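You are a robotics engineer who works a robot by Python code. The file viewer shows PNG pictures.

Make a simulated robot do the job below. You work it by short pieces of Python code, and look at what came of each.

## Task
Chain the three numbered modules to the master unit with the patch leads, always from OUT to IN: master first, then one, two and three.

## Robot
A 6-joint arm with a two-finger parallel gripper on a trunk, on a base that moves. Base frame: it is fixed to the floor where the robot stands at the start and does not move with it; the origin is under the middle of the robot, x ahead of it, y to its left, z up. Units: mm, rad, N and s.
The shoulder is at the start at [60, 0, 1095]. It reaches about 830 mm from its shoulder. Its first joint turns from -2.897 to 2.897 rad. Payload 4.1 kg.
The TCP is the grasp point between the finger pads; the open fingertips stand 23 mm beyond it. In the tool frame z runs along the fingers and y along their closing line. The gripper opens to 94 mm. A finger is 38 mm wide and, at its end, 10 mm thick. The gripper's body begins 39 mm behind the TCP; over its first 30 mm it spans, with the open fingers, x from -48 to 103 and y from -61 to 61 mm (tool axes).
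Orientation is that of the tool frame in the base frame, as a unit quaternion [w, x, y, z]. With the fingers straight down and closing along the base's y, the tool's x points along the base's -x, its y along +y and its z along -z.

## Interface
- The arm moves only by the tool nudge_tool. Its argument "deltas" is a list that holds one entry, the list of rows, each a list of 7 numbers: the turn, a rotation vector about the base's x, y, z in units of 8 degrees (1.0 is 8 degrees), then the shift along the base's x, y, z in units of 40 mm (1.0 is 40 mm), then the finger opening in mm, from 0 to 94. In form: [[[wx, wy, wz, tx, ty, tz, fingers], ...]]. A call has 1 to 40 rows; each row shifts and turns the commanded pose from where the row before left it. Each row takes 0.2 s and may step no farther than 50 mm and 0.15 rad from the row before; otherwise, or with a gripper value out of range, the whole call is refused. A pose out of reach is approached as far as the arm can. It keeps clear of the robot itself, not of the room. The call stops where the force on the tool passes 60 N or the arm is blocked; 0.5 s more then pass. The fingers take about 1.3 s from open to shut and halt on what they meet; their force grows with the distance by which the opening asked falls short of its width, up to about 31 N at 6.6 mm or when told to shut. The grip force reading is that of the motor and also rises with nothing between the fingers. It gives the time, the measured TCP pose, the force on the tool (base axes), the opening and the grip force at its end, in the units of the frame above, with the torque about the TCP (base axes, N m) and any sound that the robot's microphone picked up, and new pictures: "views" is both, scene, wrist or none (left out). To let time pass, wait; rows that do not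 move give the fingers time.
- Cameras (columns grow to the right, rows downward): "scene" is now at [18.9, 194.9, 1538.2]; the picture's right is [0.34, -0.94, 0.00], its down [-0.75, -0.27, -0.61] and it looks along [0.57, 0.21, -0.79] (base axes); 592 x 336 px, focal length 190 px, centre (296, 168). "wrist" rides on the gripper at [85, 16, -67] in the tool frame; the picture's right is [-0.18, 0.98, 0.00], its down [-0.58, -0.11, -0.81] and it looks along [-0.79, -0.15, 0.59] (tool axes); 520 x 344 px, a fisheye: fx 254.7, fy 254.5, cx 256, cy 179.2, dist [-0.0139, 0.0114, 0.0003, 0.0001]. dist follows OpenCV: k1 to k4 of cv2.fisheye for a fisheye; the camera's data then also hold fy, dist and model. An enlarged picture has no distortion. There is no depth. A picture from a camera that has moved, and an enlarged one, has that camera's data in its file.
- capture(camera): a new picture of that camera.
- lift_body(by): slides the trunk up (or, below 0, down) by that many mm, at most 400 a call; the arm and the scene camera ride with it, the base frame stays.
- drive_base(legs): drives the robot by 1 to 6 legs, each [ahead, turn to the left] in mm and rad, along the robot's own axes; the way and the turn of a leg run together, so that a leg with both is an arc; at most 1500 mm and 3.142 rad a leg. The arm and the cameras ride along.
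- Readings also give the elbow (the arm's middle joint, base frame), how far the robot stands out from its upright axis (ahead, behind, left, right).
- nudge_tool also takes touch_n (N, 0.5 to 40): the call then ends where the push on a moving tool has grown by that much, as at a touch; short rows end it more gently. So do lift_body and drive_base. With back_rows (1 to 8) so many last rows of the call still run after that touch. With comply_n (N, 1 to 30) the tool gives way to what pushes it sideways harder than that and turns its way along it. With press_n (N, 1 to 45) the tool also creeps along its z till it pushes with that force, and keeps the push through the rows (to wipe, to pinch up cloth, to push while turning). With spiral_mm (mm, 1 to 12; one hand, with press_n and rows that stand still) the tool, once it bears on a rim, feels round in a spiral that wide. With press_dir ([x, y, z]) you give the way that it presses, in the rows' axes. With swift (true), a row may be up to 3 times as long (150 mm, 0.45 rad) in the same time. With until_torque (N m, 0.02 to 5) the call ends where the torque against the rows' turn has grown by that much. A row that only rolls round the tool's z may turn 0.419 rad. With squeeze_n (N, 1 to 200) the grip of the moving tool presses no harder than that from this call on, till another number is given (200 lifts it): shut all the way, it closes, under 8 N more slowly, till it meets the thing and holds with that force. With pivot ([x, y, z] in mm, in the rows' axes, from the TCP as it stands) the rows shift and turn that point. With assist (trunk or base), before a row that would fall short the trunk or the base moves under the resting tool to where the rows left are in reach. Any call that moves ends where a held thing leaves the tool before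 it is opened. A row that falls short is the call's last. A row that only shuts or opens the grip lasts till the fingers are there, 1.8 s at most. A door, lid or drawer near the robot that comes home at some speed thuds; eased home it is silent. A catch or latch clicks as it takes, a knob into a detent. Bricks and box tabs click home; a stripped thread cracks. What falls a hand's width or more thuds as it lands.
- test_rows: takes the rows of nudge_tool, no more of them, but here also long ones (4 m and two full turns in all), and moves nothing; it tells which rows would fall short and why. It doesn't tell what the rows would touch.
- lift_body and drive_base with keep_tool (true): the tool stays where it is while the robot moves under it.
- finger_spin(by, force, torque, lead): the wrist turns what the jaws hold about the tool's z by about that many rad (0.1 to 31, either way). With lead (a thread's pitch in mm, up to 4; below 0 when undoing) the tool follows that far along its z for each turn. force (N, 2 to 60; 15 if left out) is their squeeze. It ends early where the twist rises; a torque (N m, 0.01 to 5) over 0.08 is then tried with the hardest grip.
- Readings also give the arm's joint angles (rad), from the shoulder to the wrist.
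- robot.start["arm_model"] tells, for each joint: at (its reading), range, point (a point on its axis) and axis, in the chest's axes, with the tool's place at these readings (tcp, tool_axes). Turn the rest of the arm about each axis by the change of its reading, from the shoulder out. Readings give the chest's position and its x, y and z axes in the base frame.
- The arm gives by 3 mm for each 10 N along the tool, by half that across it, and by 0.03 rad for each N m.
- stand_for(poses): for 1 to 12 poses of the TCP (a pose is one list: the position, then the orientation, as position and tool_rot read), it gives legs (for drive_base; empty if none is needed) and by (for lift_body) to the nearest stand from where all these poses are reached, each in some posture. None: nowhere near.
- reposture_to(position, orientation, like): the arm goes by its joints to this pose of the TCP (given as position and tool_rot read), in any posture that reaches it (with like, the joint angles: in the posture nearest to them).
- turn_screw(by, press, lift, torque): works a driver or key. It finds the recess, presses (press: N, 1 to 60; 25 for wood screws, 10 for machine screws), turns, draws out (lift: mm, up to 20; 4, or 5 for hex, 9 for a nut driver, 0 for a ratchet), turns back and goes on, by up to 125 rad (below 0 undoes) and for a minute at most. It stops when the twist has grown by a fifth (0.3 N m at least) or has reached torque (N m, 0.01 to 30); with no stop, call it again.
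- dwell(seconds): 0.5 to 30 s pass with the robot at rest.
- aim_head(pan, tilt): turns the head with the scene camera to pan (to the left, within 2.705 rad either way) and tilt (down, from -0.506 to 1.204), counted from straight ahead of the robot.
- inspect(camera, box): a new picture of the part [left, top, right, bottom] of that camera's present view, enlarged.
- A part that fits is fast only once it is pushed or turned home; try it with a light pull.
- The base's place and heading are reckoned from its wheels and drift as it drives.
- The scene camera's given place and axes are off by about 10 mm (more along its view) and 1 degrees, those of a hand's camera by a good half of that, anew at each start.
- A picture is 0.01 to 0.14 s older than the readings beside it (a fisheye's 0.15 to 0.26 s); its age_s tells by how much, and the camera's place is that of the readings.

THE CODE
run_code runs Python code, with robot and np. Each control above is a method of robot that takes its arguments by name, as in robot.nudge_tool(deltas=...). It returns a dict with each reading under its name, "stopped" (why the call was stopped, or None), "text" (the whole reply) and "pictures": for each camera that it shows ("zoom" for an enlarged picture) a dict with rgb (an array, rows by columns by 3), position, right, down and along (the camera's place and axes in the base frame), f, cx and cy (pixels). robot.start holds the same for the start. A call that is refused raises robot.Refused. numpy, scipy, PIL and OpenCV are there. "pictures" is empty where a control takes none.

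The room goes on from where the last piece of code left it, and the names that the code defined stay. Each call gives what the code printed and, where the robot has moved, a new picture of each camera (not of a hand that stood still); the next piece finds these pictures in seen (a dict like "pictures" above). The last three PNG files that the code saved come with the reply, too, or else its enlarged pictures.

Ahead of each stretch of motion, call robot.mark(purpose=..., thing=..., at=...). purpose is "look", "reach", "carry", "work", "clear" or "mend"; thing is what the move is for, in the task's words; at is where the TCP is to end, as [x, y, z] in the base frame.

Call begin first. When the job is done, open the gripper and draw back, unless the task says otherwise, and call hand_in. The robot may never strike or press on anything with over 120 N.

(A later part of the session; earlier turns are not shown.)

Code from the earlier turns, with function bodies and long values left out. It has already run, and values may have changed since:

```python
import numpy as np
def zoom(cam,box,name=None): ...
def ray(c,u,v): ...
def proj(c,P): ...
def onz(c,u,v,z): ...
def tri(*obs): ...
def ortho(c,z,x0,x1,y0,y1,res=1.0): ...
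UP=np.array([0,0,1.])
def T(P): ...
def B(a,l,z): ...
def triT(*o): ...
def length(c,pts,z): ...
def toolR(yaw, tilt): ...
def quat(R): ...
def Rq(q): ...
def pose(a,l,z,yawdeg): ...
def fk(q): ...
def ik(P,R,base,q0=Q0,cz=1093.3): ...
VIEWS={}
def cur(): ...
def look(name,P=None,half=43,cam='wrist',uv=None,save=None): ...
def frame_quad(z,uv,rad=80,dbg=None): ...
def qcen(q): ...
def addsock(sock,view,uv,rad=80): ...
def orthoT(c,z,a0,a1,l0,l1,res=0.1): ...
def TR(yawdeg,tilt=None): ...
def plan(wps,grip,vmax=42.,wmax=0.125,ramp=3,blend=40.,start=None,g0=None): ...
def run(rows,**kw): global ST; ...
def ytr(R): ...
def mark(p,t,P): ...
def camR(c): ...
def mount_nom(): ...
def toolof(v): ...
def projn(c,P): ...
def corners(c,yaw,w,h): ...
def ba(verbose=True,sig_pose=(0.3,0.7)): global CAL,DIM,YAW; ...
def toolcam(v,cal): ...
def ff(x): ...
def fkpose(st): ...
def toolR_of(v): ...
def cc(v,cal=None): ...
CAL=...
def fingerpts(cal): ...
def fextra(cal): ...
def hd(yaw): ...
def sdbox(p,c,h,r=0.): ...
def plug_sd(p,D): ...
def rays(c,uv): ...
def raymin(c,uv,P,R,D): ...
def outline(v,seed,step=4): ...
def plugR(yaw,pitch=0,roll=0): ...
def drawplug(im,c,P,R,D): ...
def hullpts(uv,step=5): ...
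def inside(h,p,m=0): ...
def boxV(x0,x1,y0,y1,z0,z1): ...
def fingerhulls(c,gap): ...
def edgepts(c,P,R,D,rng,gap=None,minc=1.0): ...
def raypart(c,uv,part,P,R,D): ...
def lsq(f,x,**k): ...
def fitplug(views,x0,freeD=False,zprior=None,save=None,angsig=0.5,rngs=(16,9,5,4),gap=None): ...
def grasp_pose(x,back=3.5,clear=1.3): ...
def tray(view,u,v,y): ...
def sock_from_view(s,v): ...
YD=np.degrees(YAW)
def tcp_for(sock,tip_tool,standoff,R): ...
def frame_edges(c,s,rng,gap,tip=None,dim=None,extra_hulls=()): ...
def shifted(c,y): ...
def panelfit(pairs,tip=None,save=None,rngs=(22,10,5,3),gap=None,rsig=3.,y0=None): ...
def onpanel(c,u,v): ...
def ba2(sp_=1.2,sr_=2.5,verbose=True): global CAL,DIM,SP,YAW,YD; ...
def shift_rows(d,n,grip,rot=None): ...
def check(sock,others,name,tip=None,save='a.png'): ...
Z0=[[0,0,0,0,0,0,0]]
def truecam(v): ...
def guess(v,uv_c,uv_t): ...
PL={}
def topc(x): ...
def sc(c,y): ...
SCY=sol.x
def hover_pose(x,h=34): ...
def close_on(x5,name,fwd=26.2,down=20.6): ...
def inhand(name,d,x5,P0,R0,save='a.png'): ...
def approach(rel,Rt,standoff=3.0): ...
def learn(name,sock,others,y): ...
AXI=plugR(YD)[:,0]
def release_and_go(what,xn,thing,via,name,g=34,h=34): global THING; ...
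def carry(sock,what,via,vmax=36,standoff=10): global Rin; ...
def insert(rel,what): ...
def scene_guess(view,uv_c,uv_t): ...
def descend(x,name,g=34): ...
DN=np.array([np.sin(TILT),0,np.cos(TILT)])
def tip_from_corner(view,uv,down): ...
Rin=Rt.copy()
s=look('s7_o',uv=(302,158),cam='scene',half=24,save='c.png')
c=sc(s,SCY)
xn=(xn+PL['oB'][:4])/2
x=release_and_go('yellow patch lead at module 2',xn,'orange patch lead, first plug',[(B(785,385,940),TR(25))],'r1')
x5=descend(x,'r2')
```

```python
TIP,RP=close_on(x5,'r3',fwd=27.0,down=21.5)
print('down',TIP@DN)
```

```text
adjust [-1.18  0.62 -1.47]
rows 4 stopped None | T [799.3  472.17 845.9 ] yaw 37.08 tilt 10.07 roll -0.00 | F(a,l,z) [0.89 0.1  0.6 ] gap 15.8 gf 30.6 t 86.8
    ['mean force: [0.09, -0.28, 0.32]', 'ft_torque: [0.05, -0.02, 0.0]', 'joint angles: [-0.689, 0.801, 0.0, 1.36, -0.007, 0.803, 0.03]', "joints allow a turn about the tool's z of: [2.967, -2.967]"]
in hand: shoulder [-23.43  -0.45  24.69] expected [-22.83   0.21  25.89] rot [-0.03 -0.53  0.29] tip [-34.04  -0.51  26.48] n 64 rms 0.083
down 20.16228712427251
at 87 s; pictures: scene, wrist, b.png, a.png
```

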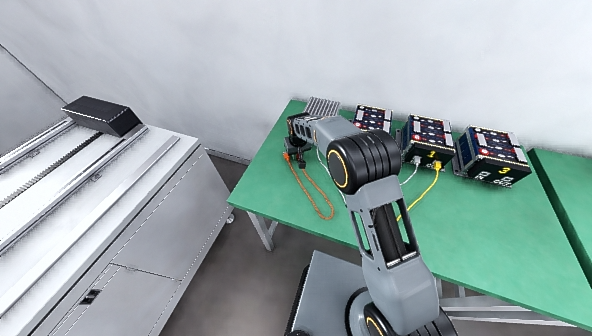

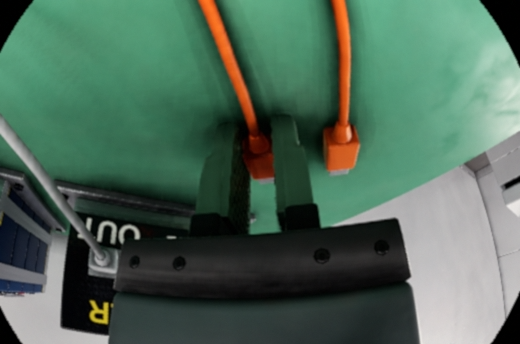

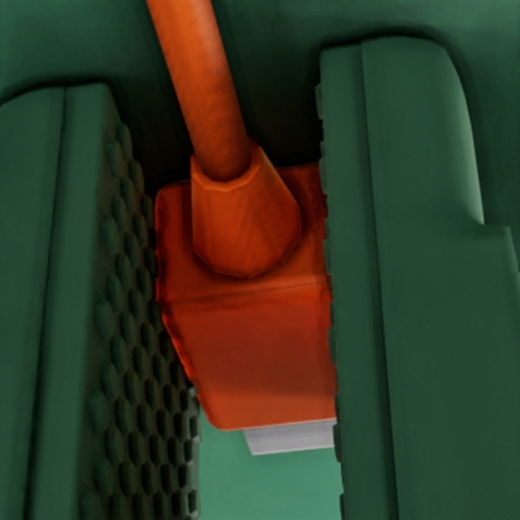

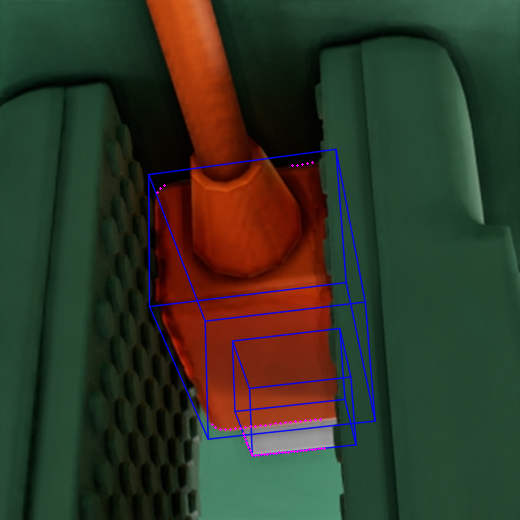

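```python
TIP=tip_from_corner('r3',(252,455),19.7);TIP[1]=-0.3;RP=toolR(0,np.radians(10.0)).T
def carry(sock,what,via,vmax=36,standoff=10,lift=(0,0,892),pre=(55,4)):
    global Rin
    pit=np.degrees(np.arctan2(RP[2,0],-RP[0,0]))
    Rin=TR(YD,np.radians(pit));tg=tcp_for(sock,TIP,standoff,Rin)
    P,R=cur();p=T(P);y0=ytr(R)[0]
    rows=plan([(B(p[0]+lift[0],p[1]+lift[1],lift[2]),TR(y0*0.96))]+via+[(tg-pre[0]*AXI+pre[1]*UP,Rin),(tg,Rin)],0,vmax=vmax,blend=28)
    t=robot.test_rows(deltas=[rows])['text'];print(len(rows),t,'pitch',pit);assert t.startswith('every row')
    mark('carry',what,tcp_for(sock,TIP,-10.4,Rin));run(rows+Z0)
carry('O2','orange patch lead to OUT of module 2',[(B(770,350,930),TR(15)),(B(765,225,925),TR(2))],vmax=32,lift=(-12,-2,918))
rel,Rt,y=check('O2',['I1','O1','I2'],'k1')
s=look('s8_o',uv=(300,185),cam='scene',half=45,save='c.png')
```

```text
corner y -6.05 tip [-32.87  -6.05  25.8 ]
16 every row is in reach pitch 10.0
rows 17 stopped None | T [839.58 180.71 903.  ] yaw -0.97 tilt 9.91 roll 0.07 | F(a,l,z) [0.16 0.15 0.7 ] gap 15.8 gf 30.7 t 90.6
    ['ft_torque: [-0.03, 0.01, 0.01]', 'joint angles: [-0.166, 0.478, 0.0, 1.724, -0.04, 0.768, 0.192]', "joints allow a turn about the tool's z of: [2.793, -3.142]"]
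panel: reading error [ 0.36  0.13 -1.51] rot [ 0.31 -0.41  0.64] rms px 0.59 [9, 47, 51, 47]
tip rel socket [-10.37   0.28   0.3 ] [-0.94  9.93  0.09]
at 91 s; pictures: scene, wrist, a.png, c.png
```

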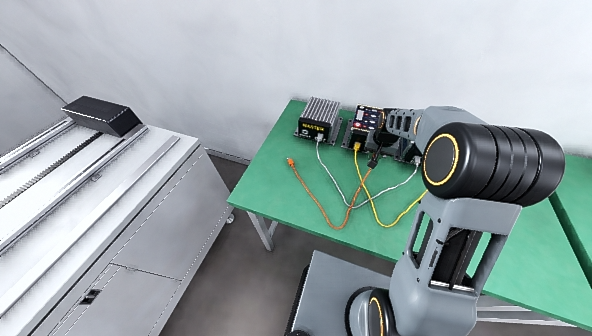

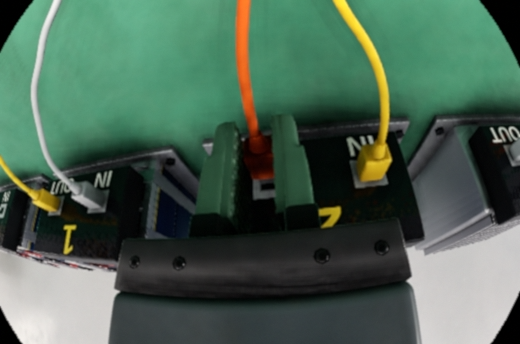

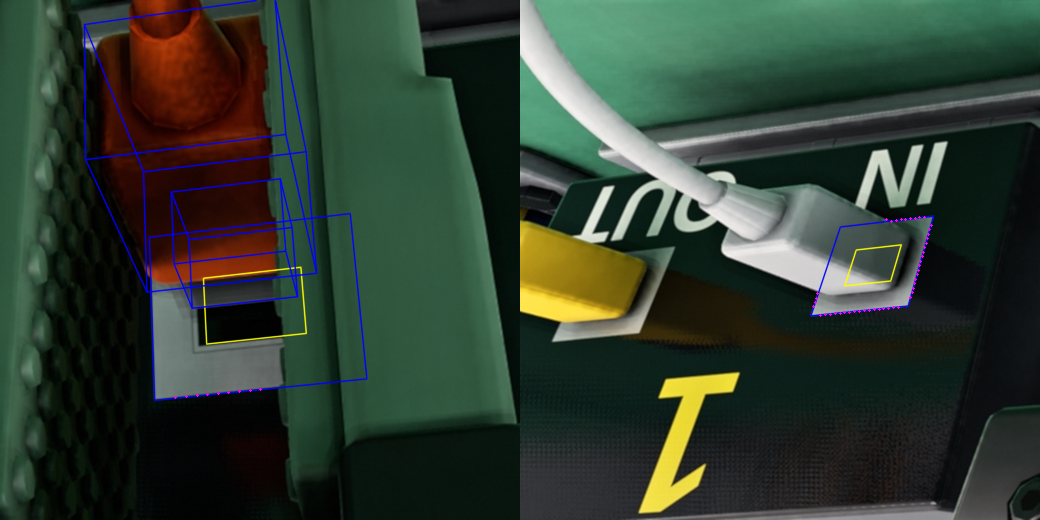

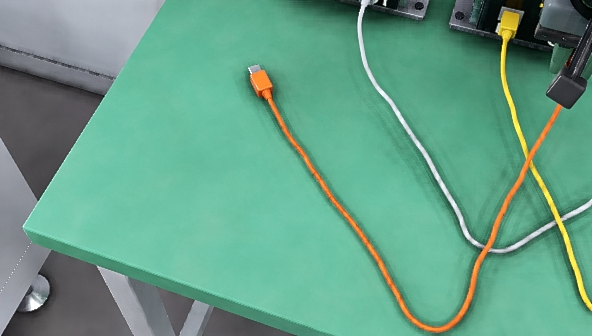

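```python
Rin=Rt.copy();approach(rel,Rt,4.5)
rel,Rt,y=check('O2',['I2','I1','O1'],'k2')
```

```text
move [ 5.87 -0.2  -0.3 ] rot deg [0. 0. 0.]
rows 5 stopped None | T [845.52 181.2  901.9 ] yaw -0.96 tilt 9.93 roll 0.18 | F(a,l,z) [ 0.68  1.56 -0.5 ] gap 15.8 gf 31.2 t 91.7
    ['mean force: [-0.28, -0.12, -0.46]', 'ft_torque: [0.03, 0.0, 0.02]', 'joint angles: [-0.166, 0.497, 0.0, 1.696, -0.038, 0.778, 0.192]', "joints allow a turn about the tool's z of: [2.793, -3.142]"]
panel: reading error [ 1.24  0.67 -0.16] rot [-1.33  0.29  1.42] rms px 0.83 [9, 49, 48, 51]
tip rel socket [-3.56  1.35  0.54] [-0.88  9.91  0.11]
at 92 s; pictures: scene, wrist, a.png
```

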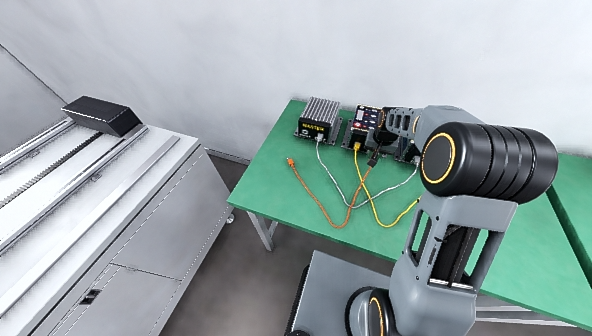

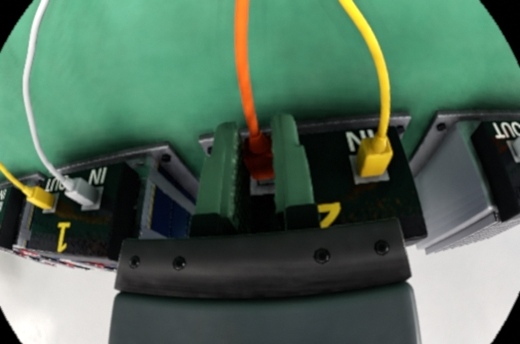

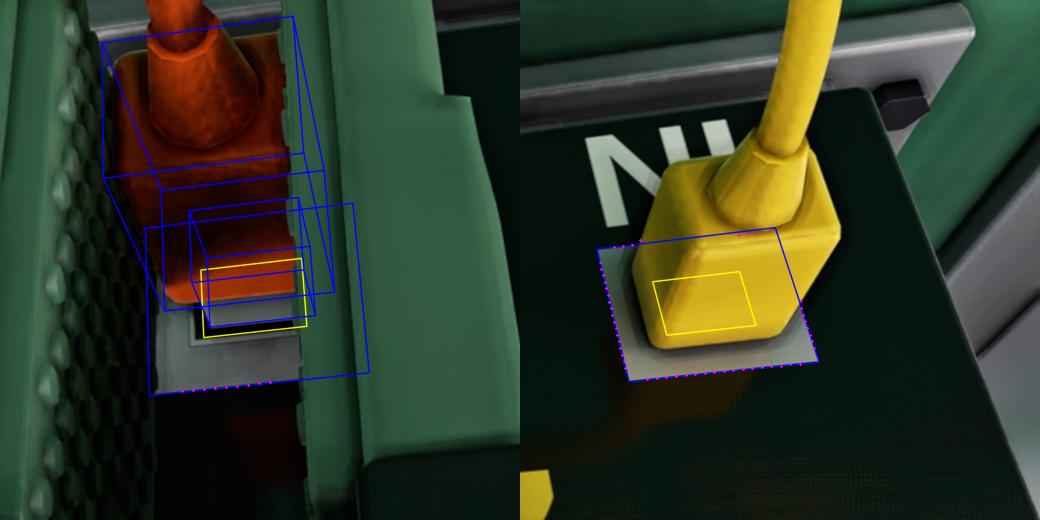

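```python
insert(rel+np.array([0,0.4,0]),'orange patch lead into OUT of module 2')
rel,Rt,y=check('O2',['I2','I1','O1'],'k3')
```

```text
rows 10 stopped None | T [861.14 179.93 901.9 ] yaw -0.87 tilt 9.66 roll -0.01 | F(a,l,z) [-10.09   1.25   2.  ] gap 15.8 gf 30.7 t 93.9
    ['mean force: [-8.97, -2.94, 2.15]', 'ft_torque: [0.0, 0.09, 0.02]', 'joint angles: [-0.157, 0.546, 0.0, 1.621, -0.035, 0.81, 0.178]', "joints allow a turn about the tool's z of: [2.793, -3.142]", 'heard: snap']
panel: reading error [ 0.63 -0.19 -1.02] rot [ 1.36 -0.06 -0.06] rms px 0.75 [9, 46, 48, 52]
tip rel socket [11.37 -0.78 -0.49] [-0.87  9.66  0.06]
at 94 s; pictures: scene, wrist, a.png
```

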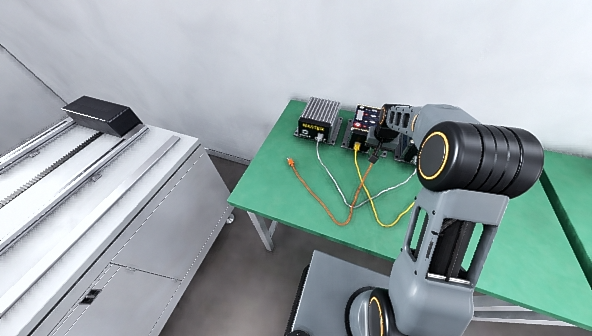

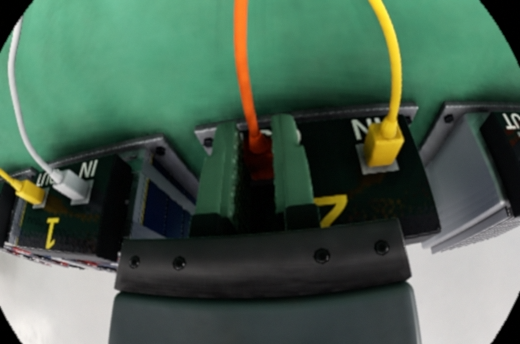

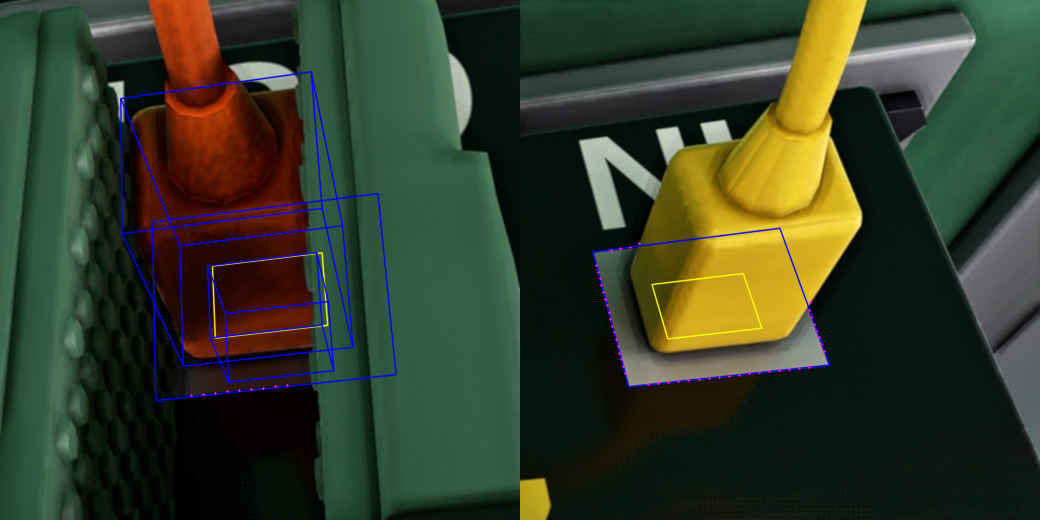

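```python
run(shift_rows(-5.6*AXI,3,0)+Z0*3,touch_n=15)
rel,Rt,y=check('O2',['I2','I1','O1'],'k4')
s=look('s9_o',uv=(298,168),cam='scene',half=22,save='c.png')
```

```text
rows 6 stopped None | T [860.98 180.1  901.7 ] yaw -0.97 tilt 10.02 roll 0.05 | F(a,l,z) [ 3.08 -1.77  0.  ] gap 15.8 gf 31.0 t 95.3
    ['mean force: [3.42, -0.04, 0.23]', 'ft_torque: [0.01, -0.02, -0.06]', 'joint angles: [-0.159, 0.538, 0.0, 1.635, -0.038, 0.796, 0.183]', "joints allow a turn about the tool's z of: [2.793, -3.142]"]
panel: reading error [ 0.68 -0.28 -1.05] rot [ 0.64 -1.01 -0.19] rms px 0.74 [9, 47, 48, 52]
tip rel socket [11.4  -0.77 -0.45] [-0.98 10.08  0.09]
at 95 s; pictures: scene, wrist, a.png, c.png
```

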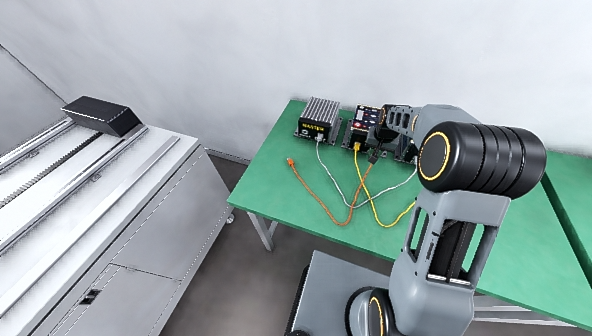

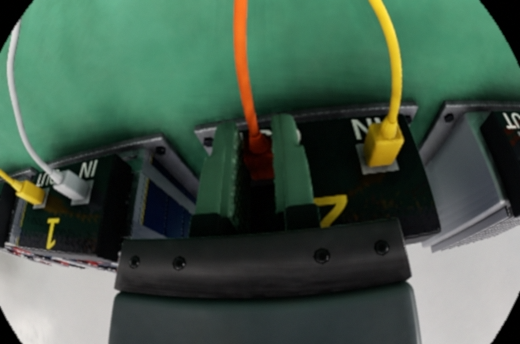

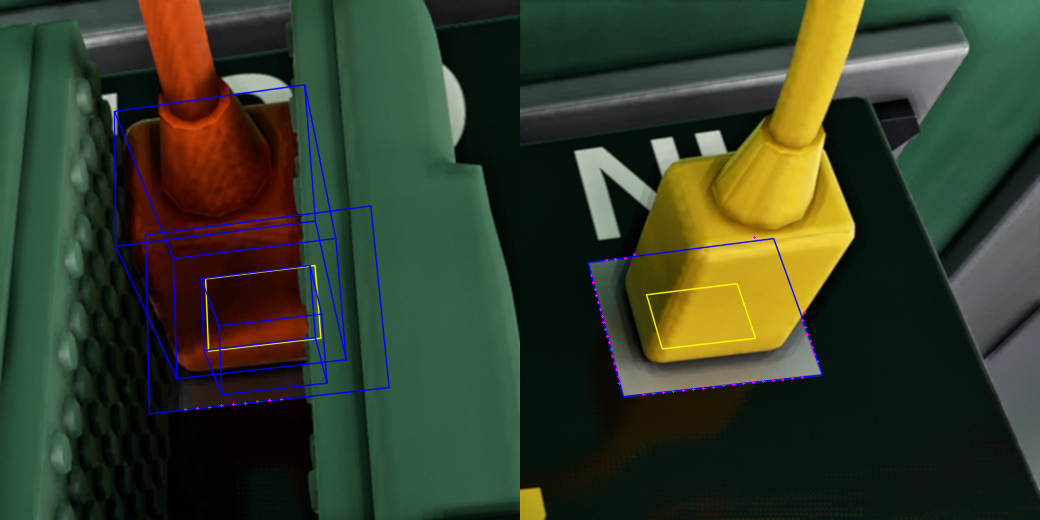

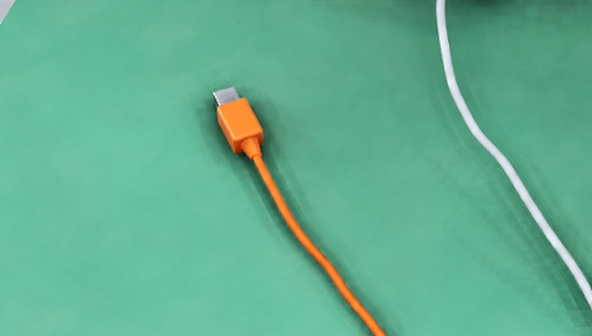

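```python
xn=scene_guess('s9_o',(240,119),(223,90));print(xn)
x=release_and_go('orange patch lead at module 2',xn,'orange patch lead, second plug',[(B(760,380,940),TR(28))],'r4')
```

```text
[767.56 494.69 826.62  41.65]
13 every row is in reach
rows 1 stopped None | T [858.53 180.68 900.6 ] yaw -0.97 tilt 10.02 roll 0.05 | F(a,l,z) [-0.74  0.59 -0.5 ] gap 33.7 gf 0.1 t 96.3
    ['mean force: [1.9, 0.54, -0.15]', 'ft_torque: [0.01, -0.02, 0.02]', 'joint angles: [-0.159, 0.532, 0.0, 1.644, -0.038, 0.792, 0.185]', "joints allow a turn about the tool's z of: [2.793, -3.142]"]
rows 14 stopped None | T [742.05 473.49 878.3 ] yaw 41.39 tilt 9.92 roll -0.17 | F(a,l,z) [0.43 0.59 0.5 ] gap 33.7 gf 0.0 t 99.5
    ['ft_torque: [-0.04, 0.01, -0.01]', 'joint angles: [-0.757, 0.623, 0.0, 1.566, -0.007, 0.78, 0.023]', "joints allow a turn about the tool's z of: [2.967, -2.967]"]
plug [768.2  494.86 825.34  41.5   -0.09   0.15] dims [26.46 17.12 14.05  2.26 10.76 11.38  8.38] rms 0.097 n 183 off [[0.0, -0.0, 0.0]]
at 99 s; pictures: scene, wrist, b.png, a.png
```

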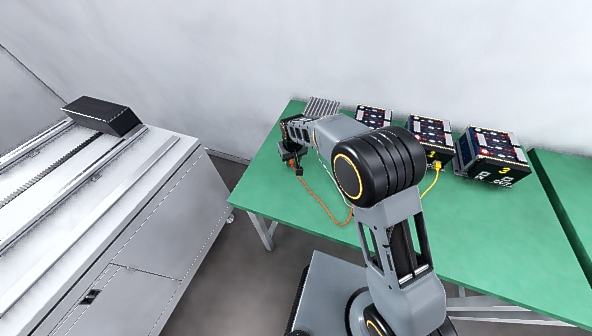

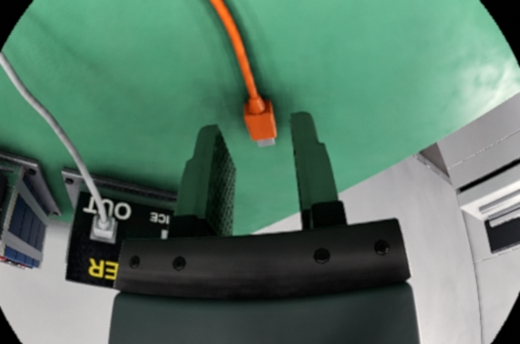

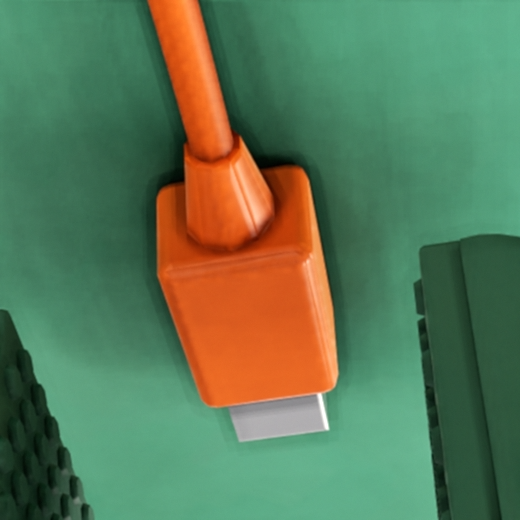

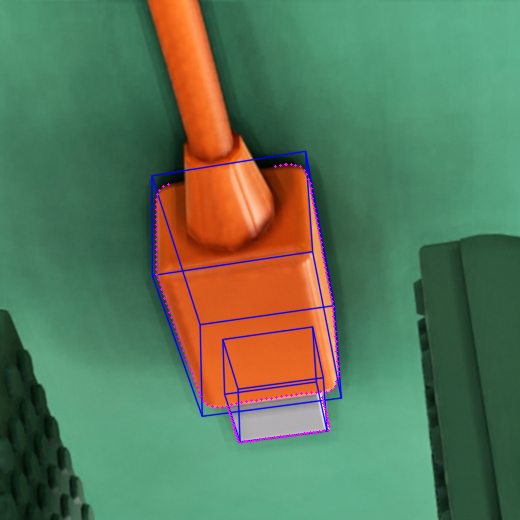

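```python
x5=descend(x,'r5')
```

```text
rows 4 stopped None | T [747.19 476.18 846.3 ] yaw 41.85 tilt 10.02 roll 0.41 | F(a,l,z) [-0.15  0.16 -1.  ] gap 33.7 gf 0.2 t 101.2
    ['ft_torque: [0.01, 0.0, 0.0]', 'joint angles: [-0.75, 0.691, 0.0, 1.557, 0.009, 0.717, 0.0]', "joints allow a turn about the tool's z of: [2.967, -2.967]"]
plug [769.34 495.55 823.98  41.7   -0.32   0.61] dims [26.46 17.12 14.05  2.26 10.76 11.38  8.38] rms 0.082 n 196 off [[-0.0, 0.0, -0.0]]
shoulder in tool [-25.08  -0.51  27.1 ] tcp above plug axis 22.32 fwd 29.41 yaw diff -0.16
at 101 s; pictures: scene, wrist, a.png
```

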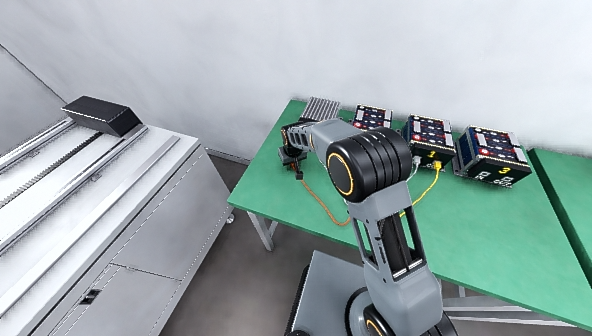

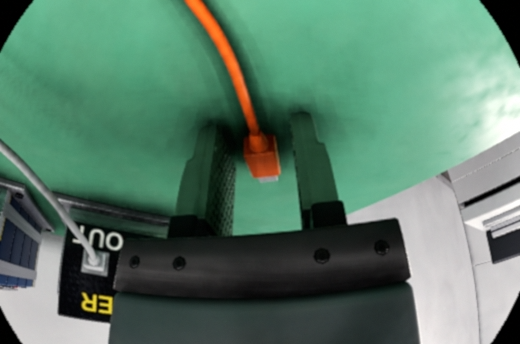

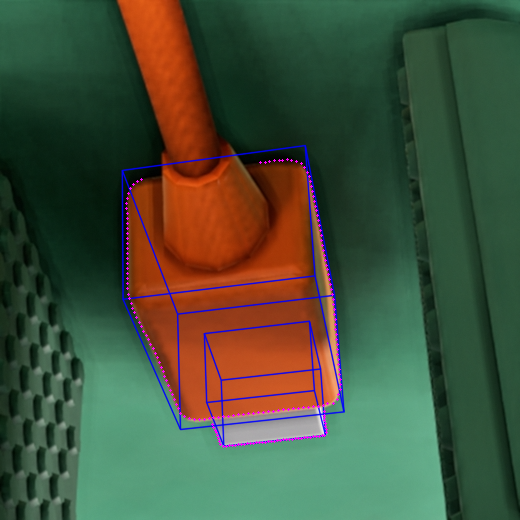

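```python
TIP,RP=close_on(x5,'r6',fwd=27.4,down=21.6)
print('down',TIP@DN)
```

```text
adjust [ 1.69  1.14 -0.72]
rows 4 stopped None | T [749.36 477.73 845.8 ] yaw 41.85 tilt 10.11 roll 0.35 | F(a,l,z) [-0.08  0.35  1.3 ] gap 16.0 gf 30.9 t 102.4
    ['mean force: [0.19, 0.0, 0.56]', 'ft_torque: [0.01, -0.04, -0.01]', 'joint angles: [-0.752, 0.698, 0.0, 1.546, 0.007, 0.719, 0.002]', "joints allow a turn about the tool's z of: [2.967, -2.967]"]
in hand: shoulder [-23.37  -0.2   24.54] expected [-23.23  -0.23  26.04] rot [ 0.11 -0.55 -0.05] tip [-33.99  -0.19  26.31] n 66 rms 0.053
down 20.005772800041274
at 102 s; pictures: scene, wrist, b.png, a.png
```

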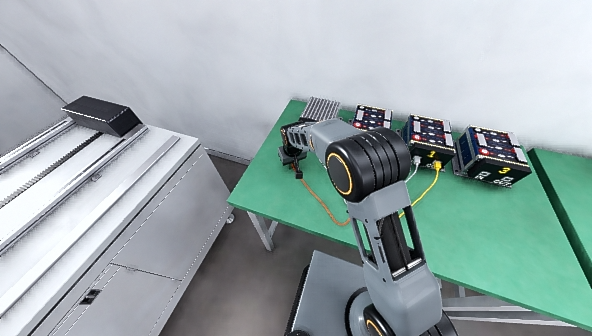

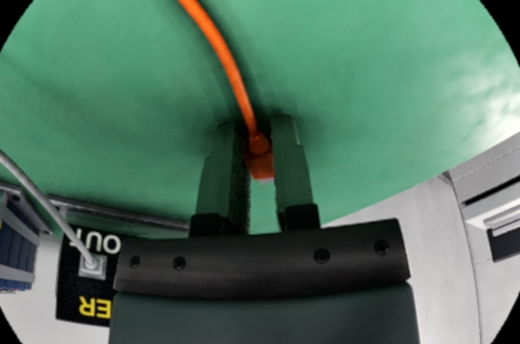

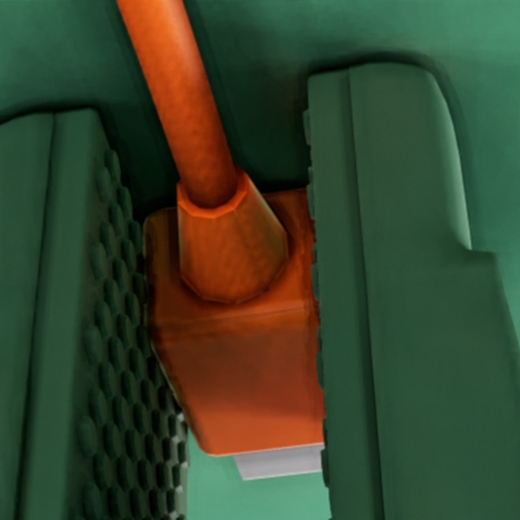

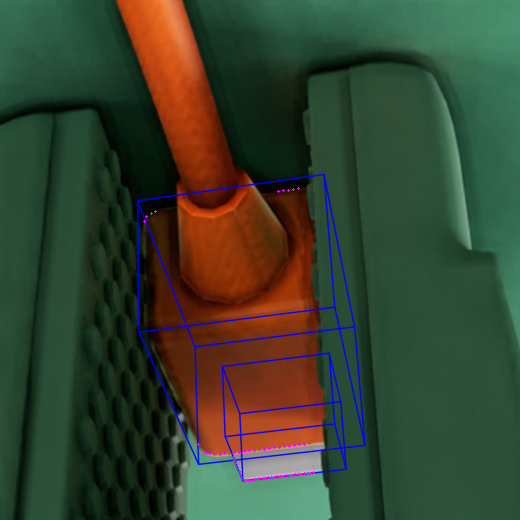

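```python
TIP=tip_from_corner('r6',(243,480),19.3);TIP[1]=0;RP=toolR(0,np.radians(10.1)).T
Rin=TR(YD,np.radians(10.1));P,R=cur();p=T(P)
mark('carry','orange patch lead to IN of module 3',tcp_for('I3',TIP,-10.4,Rin))
rows=plan([(B(p[0]-5,p[1]-8,915),TR(40)),(B(715,260,1000),TR(20)),(B(725,-60,985),TR(2))],0,vmax=34,blend=50)
print(len(rows),robot.test_rows(deltas=[rows])['text'])
run(rows+Z0*2)
s=look('s10',uv=(385,190),cam='scene',half=55,save='c.png')
```

```text
corner y -5.6 tip [-32.43  -5.6   25.32]
21 every row is in reach
rows 23 stopped None | T [722.58 -58.94 984.5 ] yaw 1.93 tilt 10.25 roll -0.25 | F(a,l,z) [-0.92 -1.05  0.  ] gap 16.0 gf 31.0 t 107.1
    ['mean force: [0.17, -0.17, -0.23]', 'ft_torque: [0.0, -0.02, -0.03]', 'joint angles: [0.442, 0.12, 0.0, 1.958, 0.099, 0.906, -0.548]', "joints allow a turn about the tool's z of: [3.491, -2.443]"]
at 107 s; pictures: scene, wrist, c.png
```

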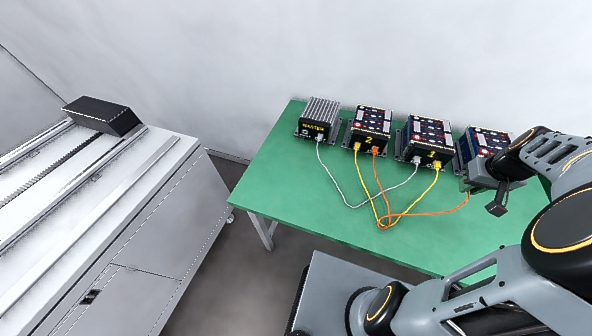

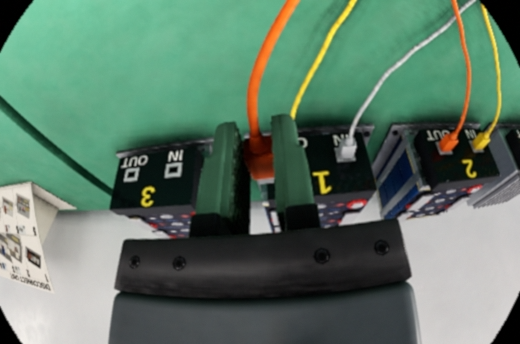

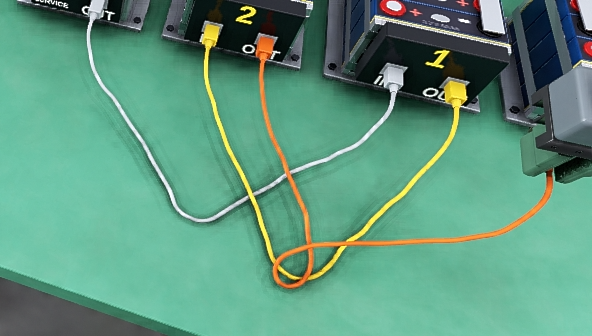

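```python
tg=tcp_for('I3',TIP,10,Rin)
rows=plan([(tg-50*AXI+8*UP,Rin),(tg,Rin)],0,vmax=26,blend=30)
print(len(rows),robot.test_rows(deltas=[rows])['text'])
run(rows+Z0*2)
rel,Rt,y=check('I3',['O3','O1'],'n1')
s=look('s11',uv=(400,185),cam='scene',half=55,save='c.png')
```

```text
12 every row is in reach
rows 14 stopped None | T [ 836.42 -193.65  901.  ] yaw -0.76 tilt 9.77 roll -0.04 | F(a,l,z) [ 0.14  0.38 -0.5 ] gap 16.0 gf 30.2 t 110.1
    ['mean force: [0.09, 0.11, 0.02]', 'ft_torque: [0.05, -0.02, 0.03]', 'joint angles: [0.567, 0.73, 0.0, 1.311, 0.11, 0.96, -0.627]', "joints allow a turn about the tool's z of: [3.491, -2.269]"]
panel: reading error [0.68 0.2  0.15] rot [-0.43  0.43 -1.1 ] rms px 0.27 [17, 68, 47]
tip rel socket [-7.16 -1.54  0.24] [-0.82  9.75 -0.07]
at 110 s; pictures: scene, wrist, a.png, c.png
```

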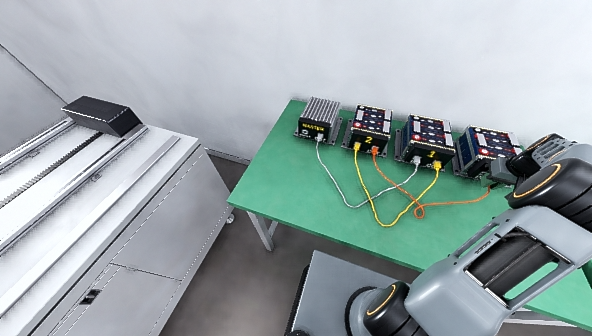

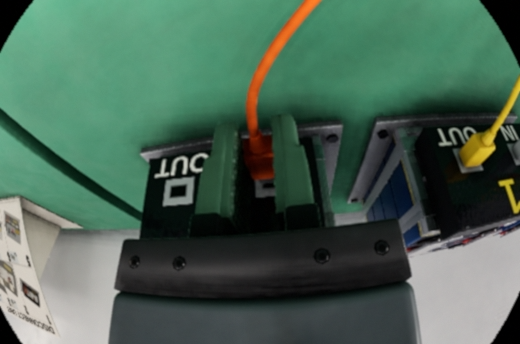

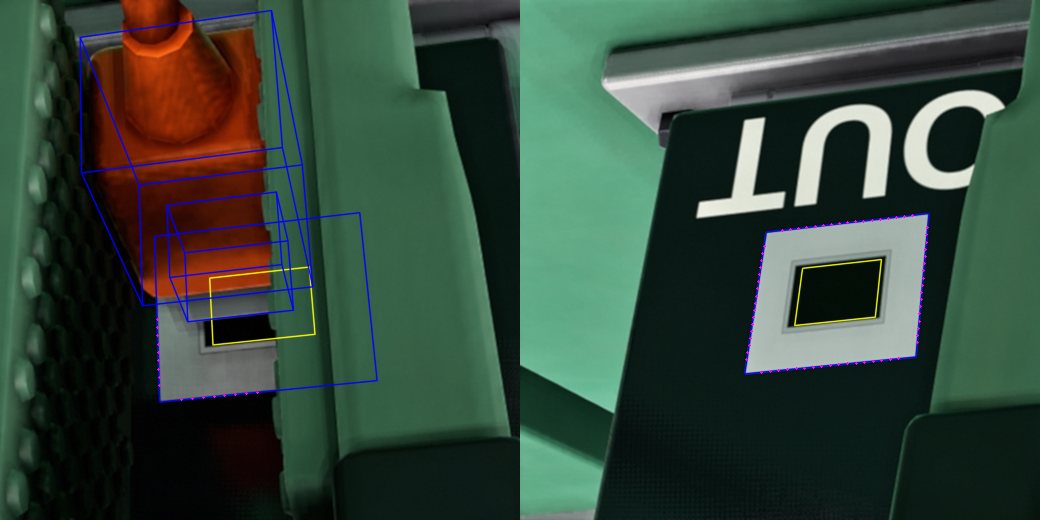

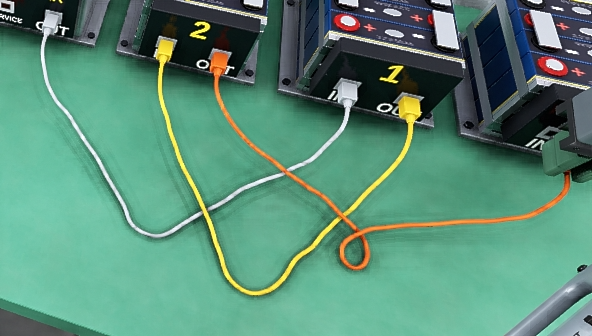

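```python
Rin=Rt.copy();approach(rel,Rt,3.8)
rel,Rt,y=check('I3',['O3','O1'],'n2')
```

```text
move [ 3.36  1.61 -0.24] rot deg [0. 0. 0.]
rows 3 stopped None | T [ 838.85 -191.67  901.4 ] yaw -0.76 tilt 9.77 roll -0.04 | F(a,l,z) [-0.5   0.08 -1.  ] gap 16.0 gf 31.4 t 110.7
    ['mean force: [0.2, 0.06, -0.55]', 'ft_torque: [-0.01, -0.01, -0.01]', 'joint angles: [0.562, 0.733, 0.0, 1.304, 0.11, 0.962, -0.62]', "joints allow a turn about the tool's z of: [3.491, -2.269]"]
panel: reading error [ 0.69  0.35 -0.66] rot [-1.89  0.38 -1.89] rms px 0.29 [10, 68, 47]
tip rel socket [-4.71  0.54 -0.16] [-0.86  9.75 -0.15]
at 111 s; pictures: scene, wrist, a.png
```

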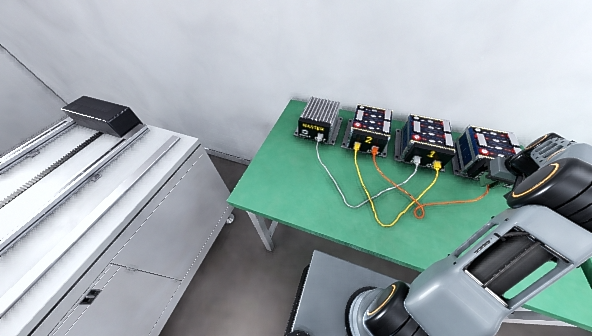

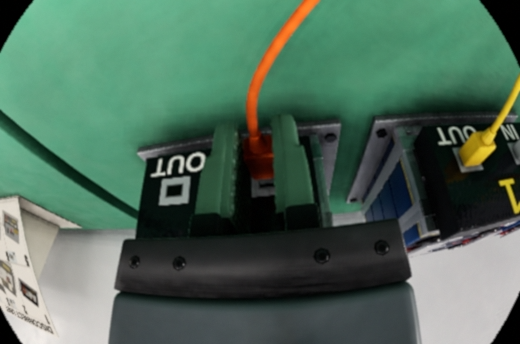

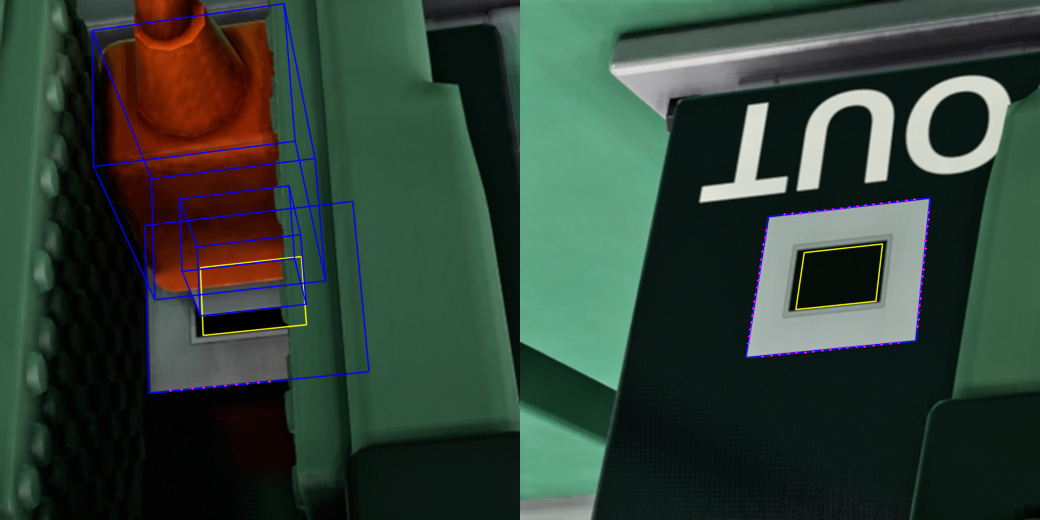

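```python
insert(rel+np.array([0,0.2,0]),'orange patch lead into IN of module 3')
rel,Rt,y=check('I3',['O3','O1'],'n3')
```

```text
rows 11 stopped None | T [ 854.99 -192.69  901.3 ] yaw -0.87 tilt 9.22 roll 0.18 | F(a,l,z) [-11.63   2.57   1.3 ] gap 16.0 gf 31.1 t 113.1
    ['mean force: [-11.39, -1.44, 0.86]', 'ft_torque: [0.02, 0.2, 0.02]', 'joint angles: [0.546, 0.791, 0.0, 1.203, 0.099, 1.016, -0.597]', "joints allow a turn about the tool's z of: [3.491, -2.269]", 'heard: snap']
panel: reading error [ 0.02  0.3  -0.07] rot [-2.21  0.55  1.11] rms px 0.32 [9, 68, 47]
tip rel socket [10.56 -0.44 -0.03] [-0.81  9.19  0.05]
at 113 s; pictures: scene, wrist, a.png
```

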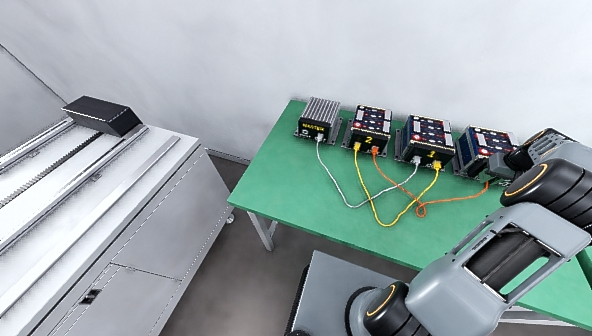

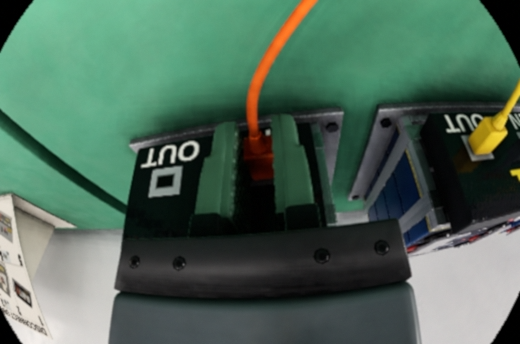

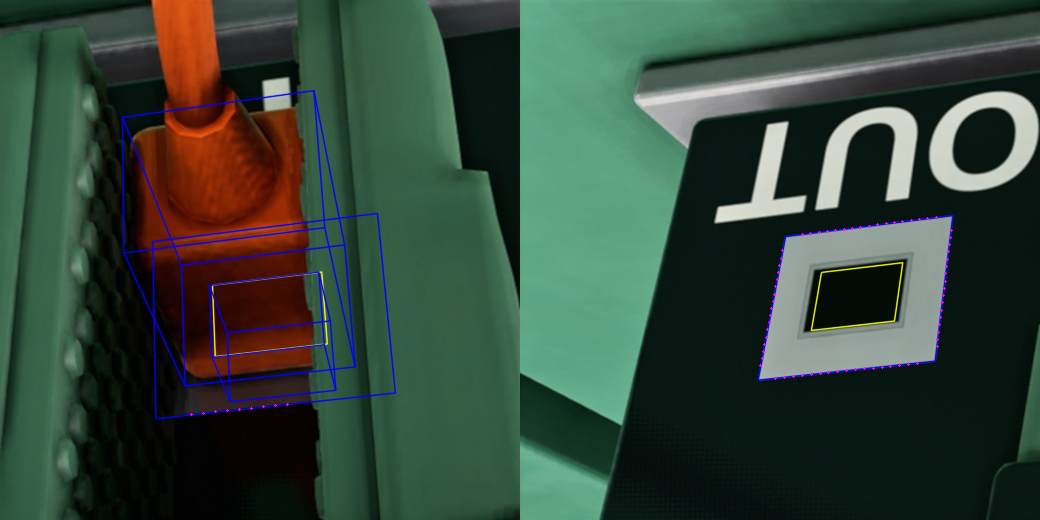

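```python
run(shift_rows(-6.4*AXI,3,0)+Z0*3,touch_n=16.5)
rel,Rt,y=check('I3',['O3','O1'],'n4')
```

```text
rows 6 stopped None | T [ 854.74 -192.5   900.9 ] yaw -0.88 tilt 9.87 roll -0.16 | F(a,l,z) [ 3.6  -1.22 -1.3 ] gap 16.0 gf 30.9 t 114.5
    ['mean force: [3.2, -0.22, -0.18]', 'ft_torque: [-0.03, -0.07, -0.07]', 'joint angles: [0.548, 0.775, 0.0, 1.229, 0.105, 0.99, -0.6]', "joints allow a turn about the tool's z of: [3.491, -2.269]"]
panel: reading error [ 0.07  0.31 -0.08] rot [-1.02 -0.42 -1.51] rms px 0.29 [9, 68, 47]
tip rel socket [10.6  -0.42  0.  ] [-0.97  9.89 -0.22]
at 115 s; pictures: scene, wrist, a.png
```

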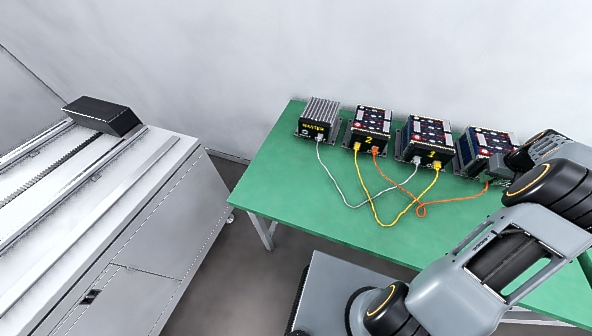

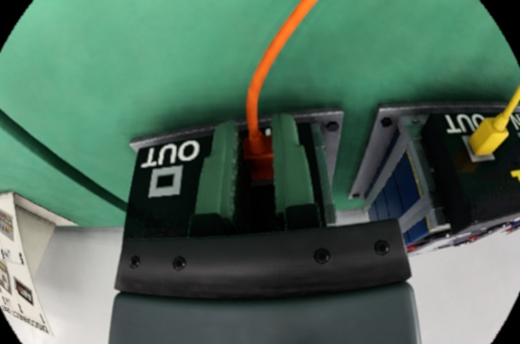

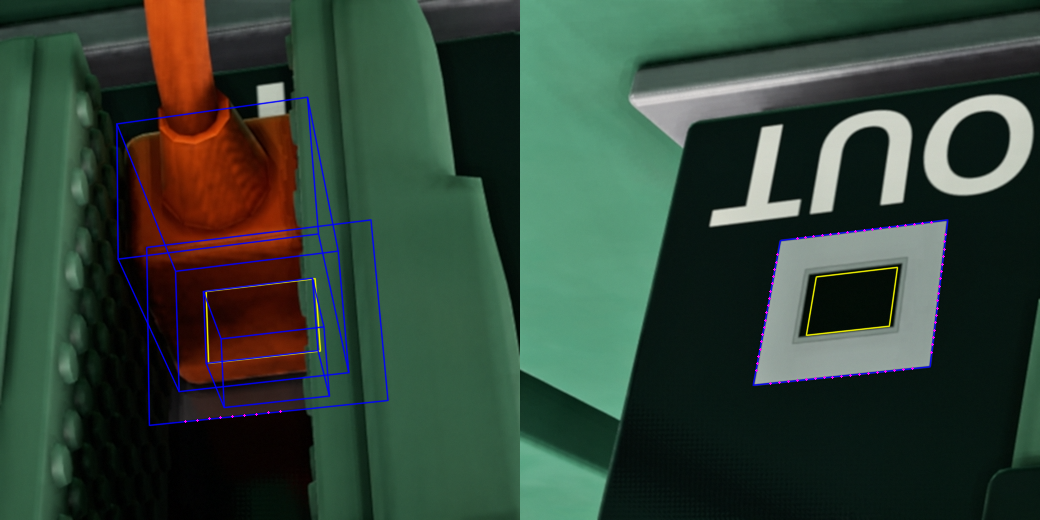

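```python
P,R=cur();p=T(P);end=B(690,-230,1010)
mark('clear','orange patch lead at module 3',end)
run([[0,0,0,0,0,0,34]])
rows=plan([(B(p[0]-25,p[1],p[2]+42),R),(end,R)],94,vmax=34,blend=30)
for i,r_ in enumerate(rows): r_[6]=34 if i<2 else 94
run(rows+[[0,0,0,0,0,0,94]])
look('f1',uv=(345,143),cam='scene',half=27,save='a.png')
look('f2',uv=(455,168),cam='scene',half=30,save='b.png')
look('f3',uv=(405,170),cam='scene',half=65,save='c.png')
```

```text
rows 1 stopped None | T [ 852.81 -193.7   899.5 ] yaw -0.87 tilt 9.89 roll -0.05 | F(a,l,z) [-0.26 -0.12 -0.1 ] gap 33.9 gf 0.1 t 115.7
    ['mean force: [0.23, 0.46, -0.2]', 'ft_torque: [-0.03, -0.03, 0.0]', 'joint angles: [0.55, 0.775, 0.0, 1.23, 0.106, 0.99, -0.602]', "joints allow a turn about the tool's z of: [3.491, -2.269]"]
rows 11 stopped None | T [ 689.12 -226.91 1011.  ] yaw -0.87 tilt 9.89 roll -0.05 | F(a,l,z) [ 0.48 -0.71 -0.9 ] gap 94.1 gf 0.1 t 118.3
    ['ft_torque: [0.03, 0.02, 0.0]', 'joint angles: [0.806, 0.323, 0.0, 1.611, 0.14, 1.091, -0.862]', "joints allow a turn about the tool's z of: [3.84, -2.094]"]
at 118 s; pictures: scene, wrist, a.png, b.png, c.png
```

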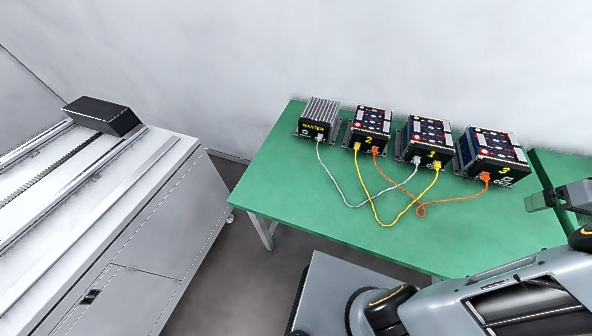

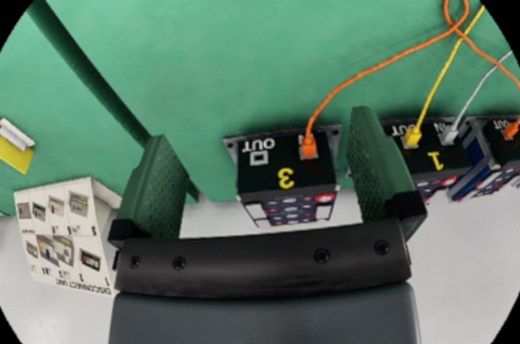

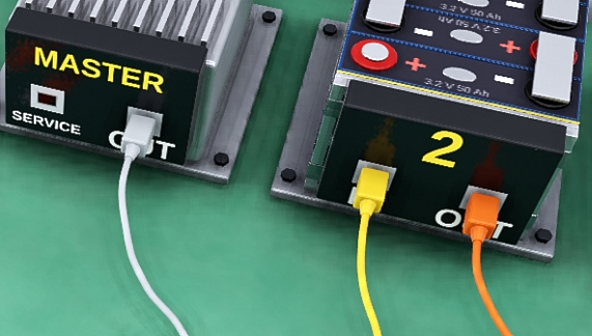

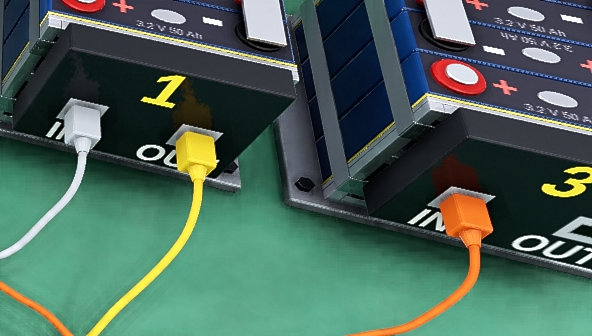

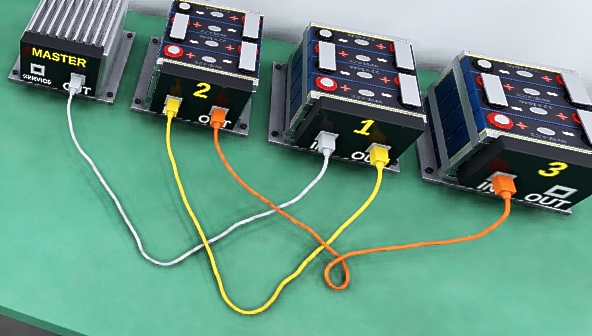

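Request:
hand_in()

```text
Handed in.
```

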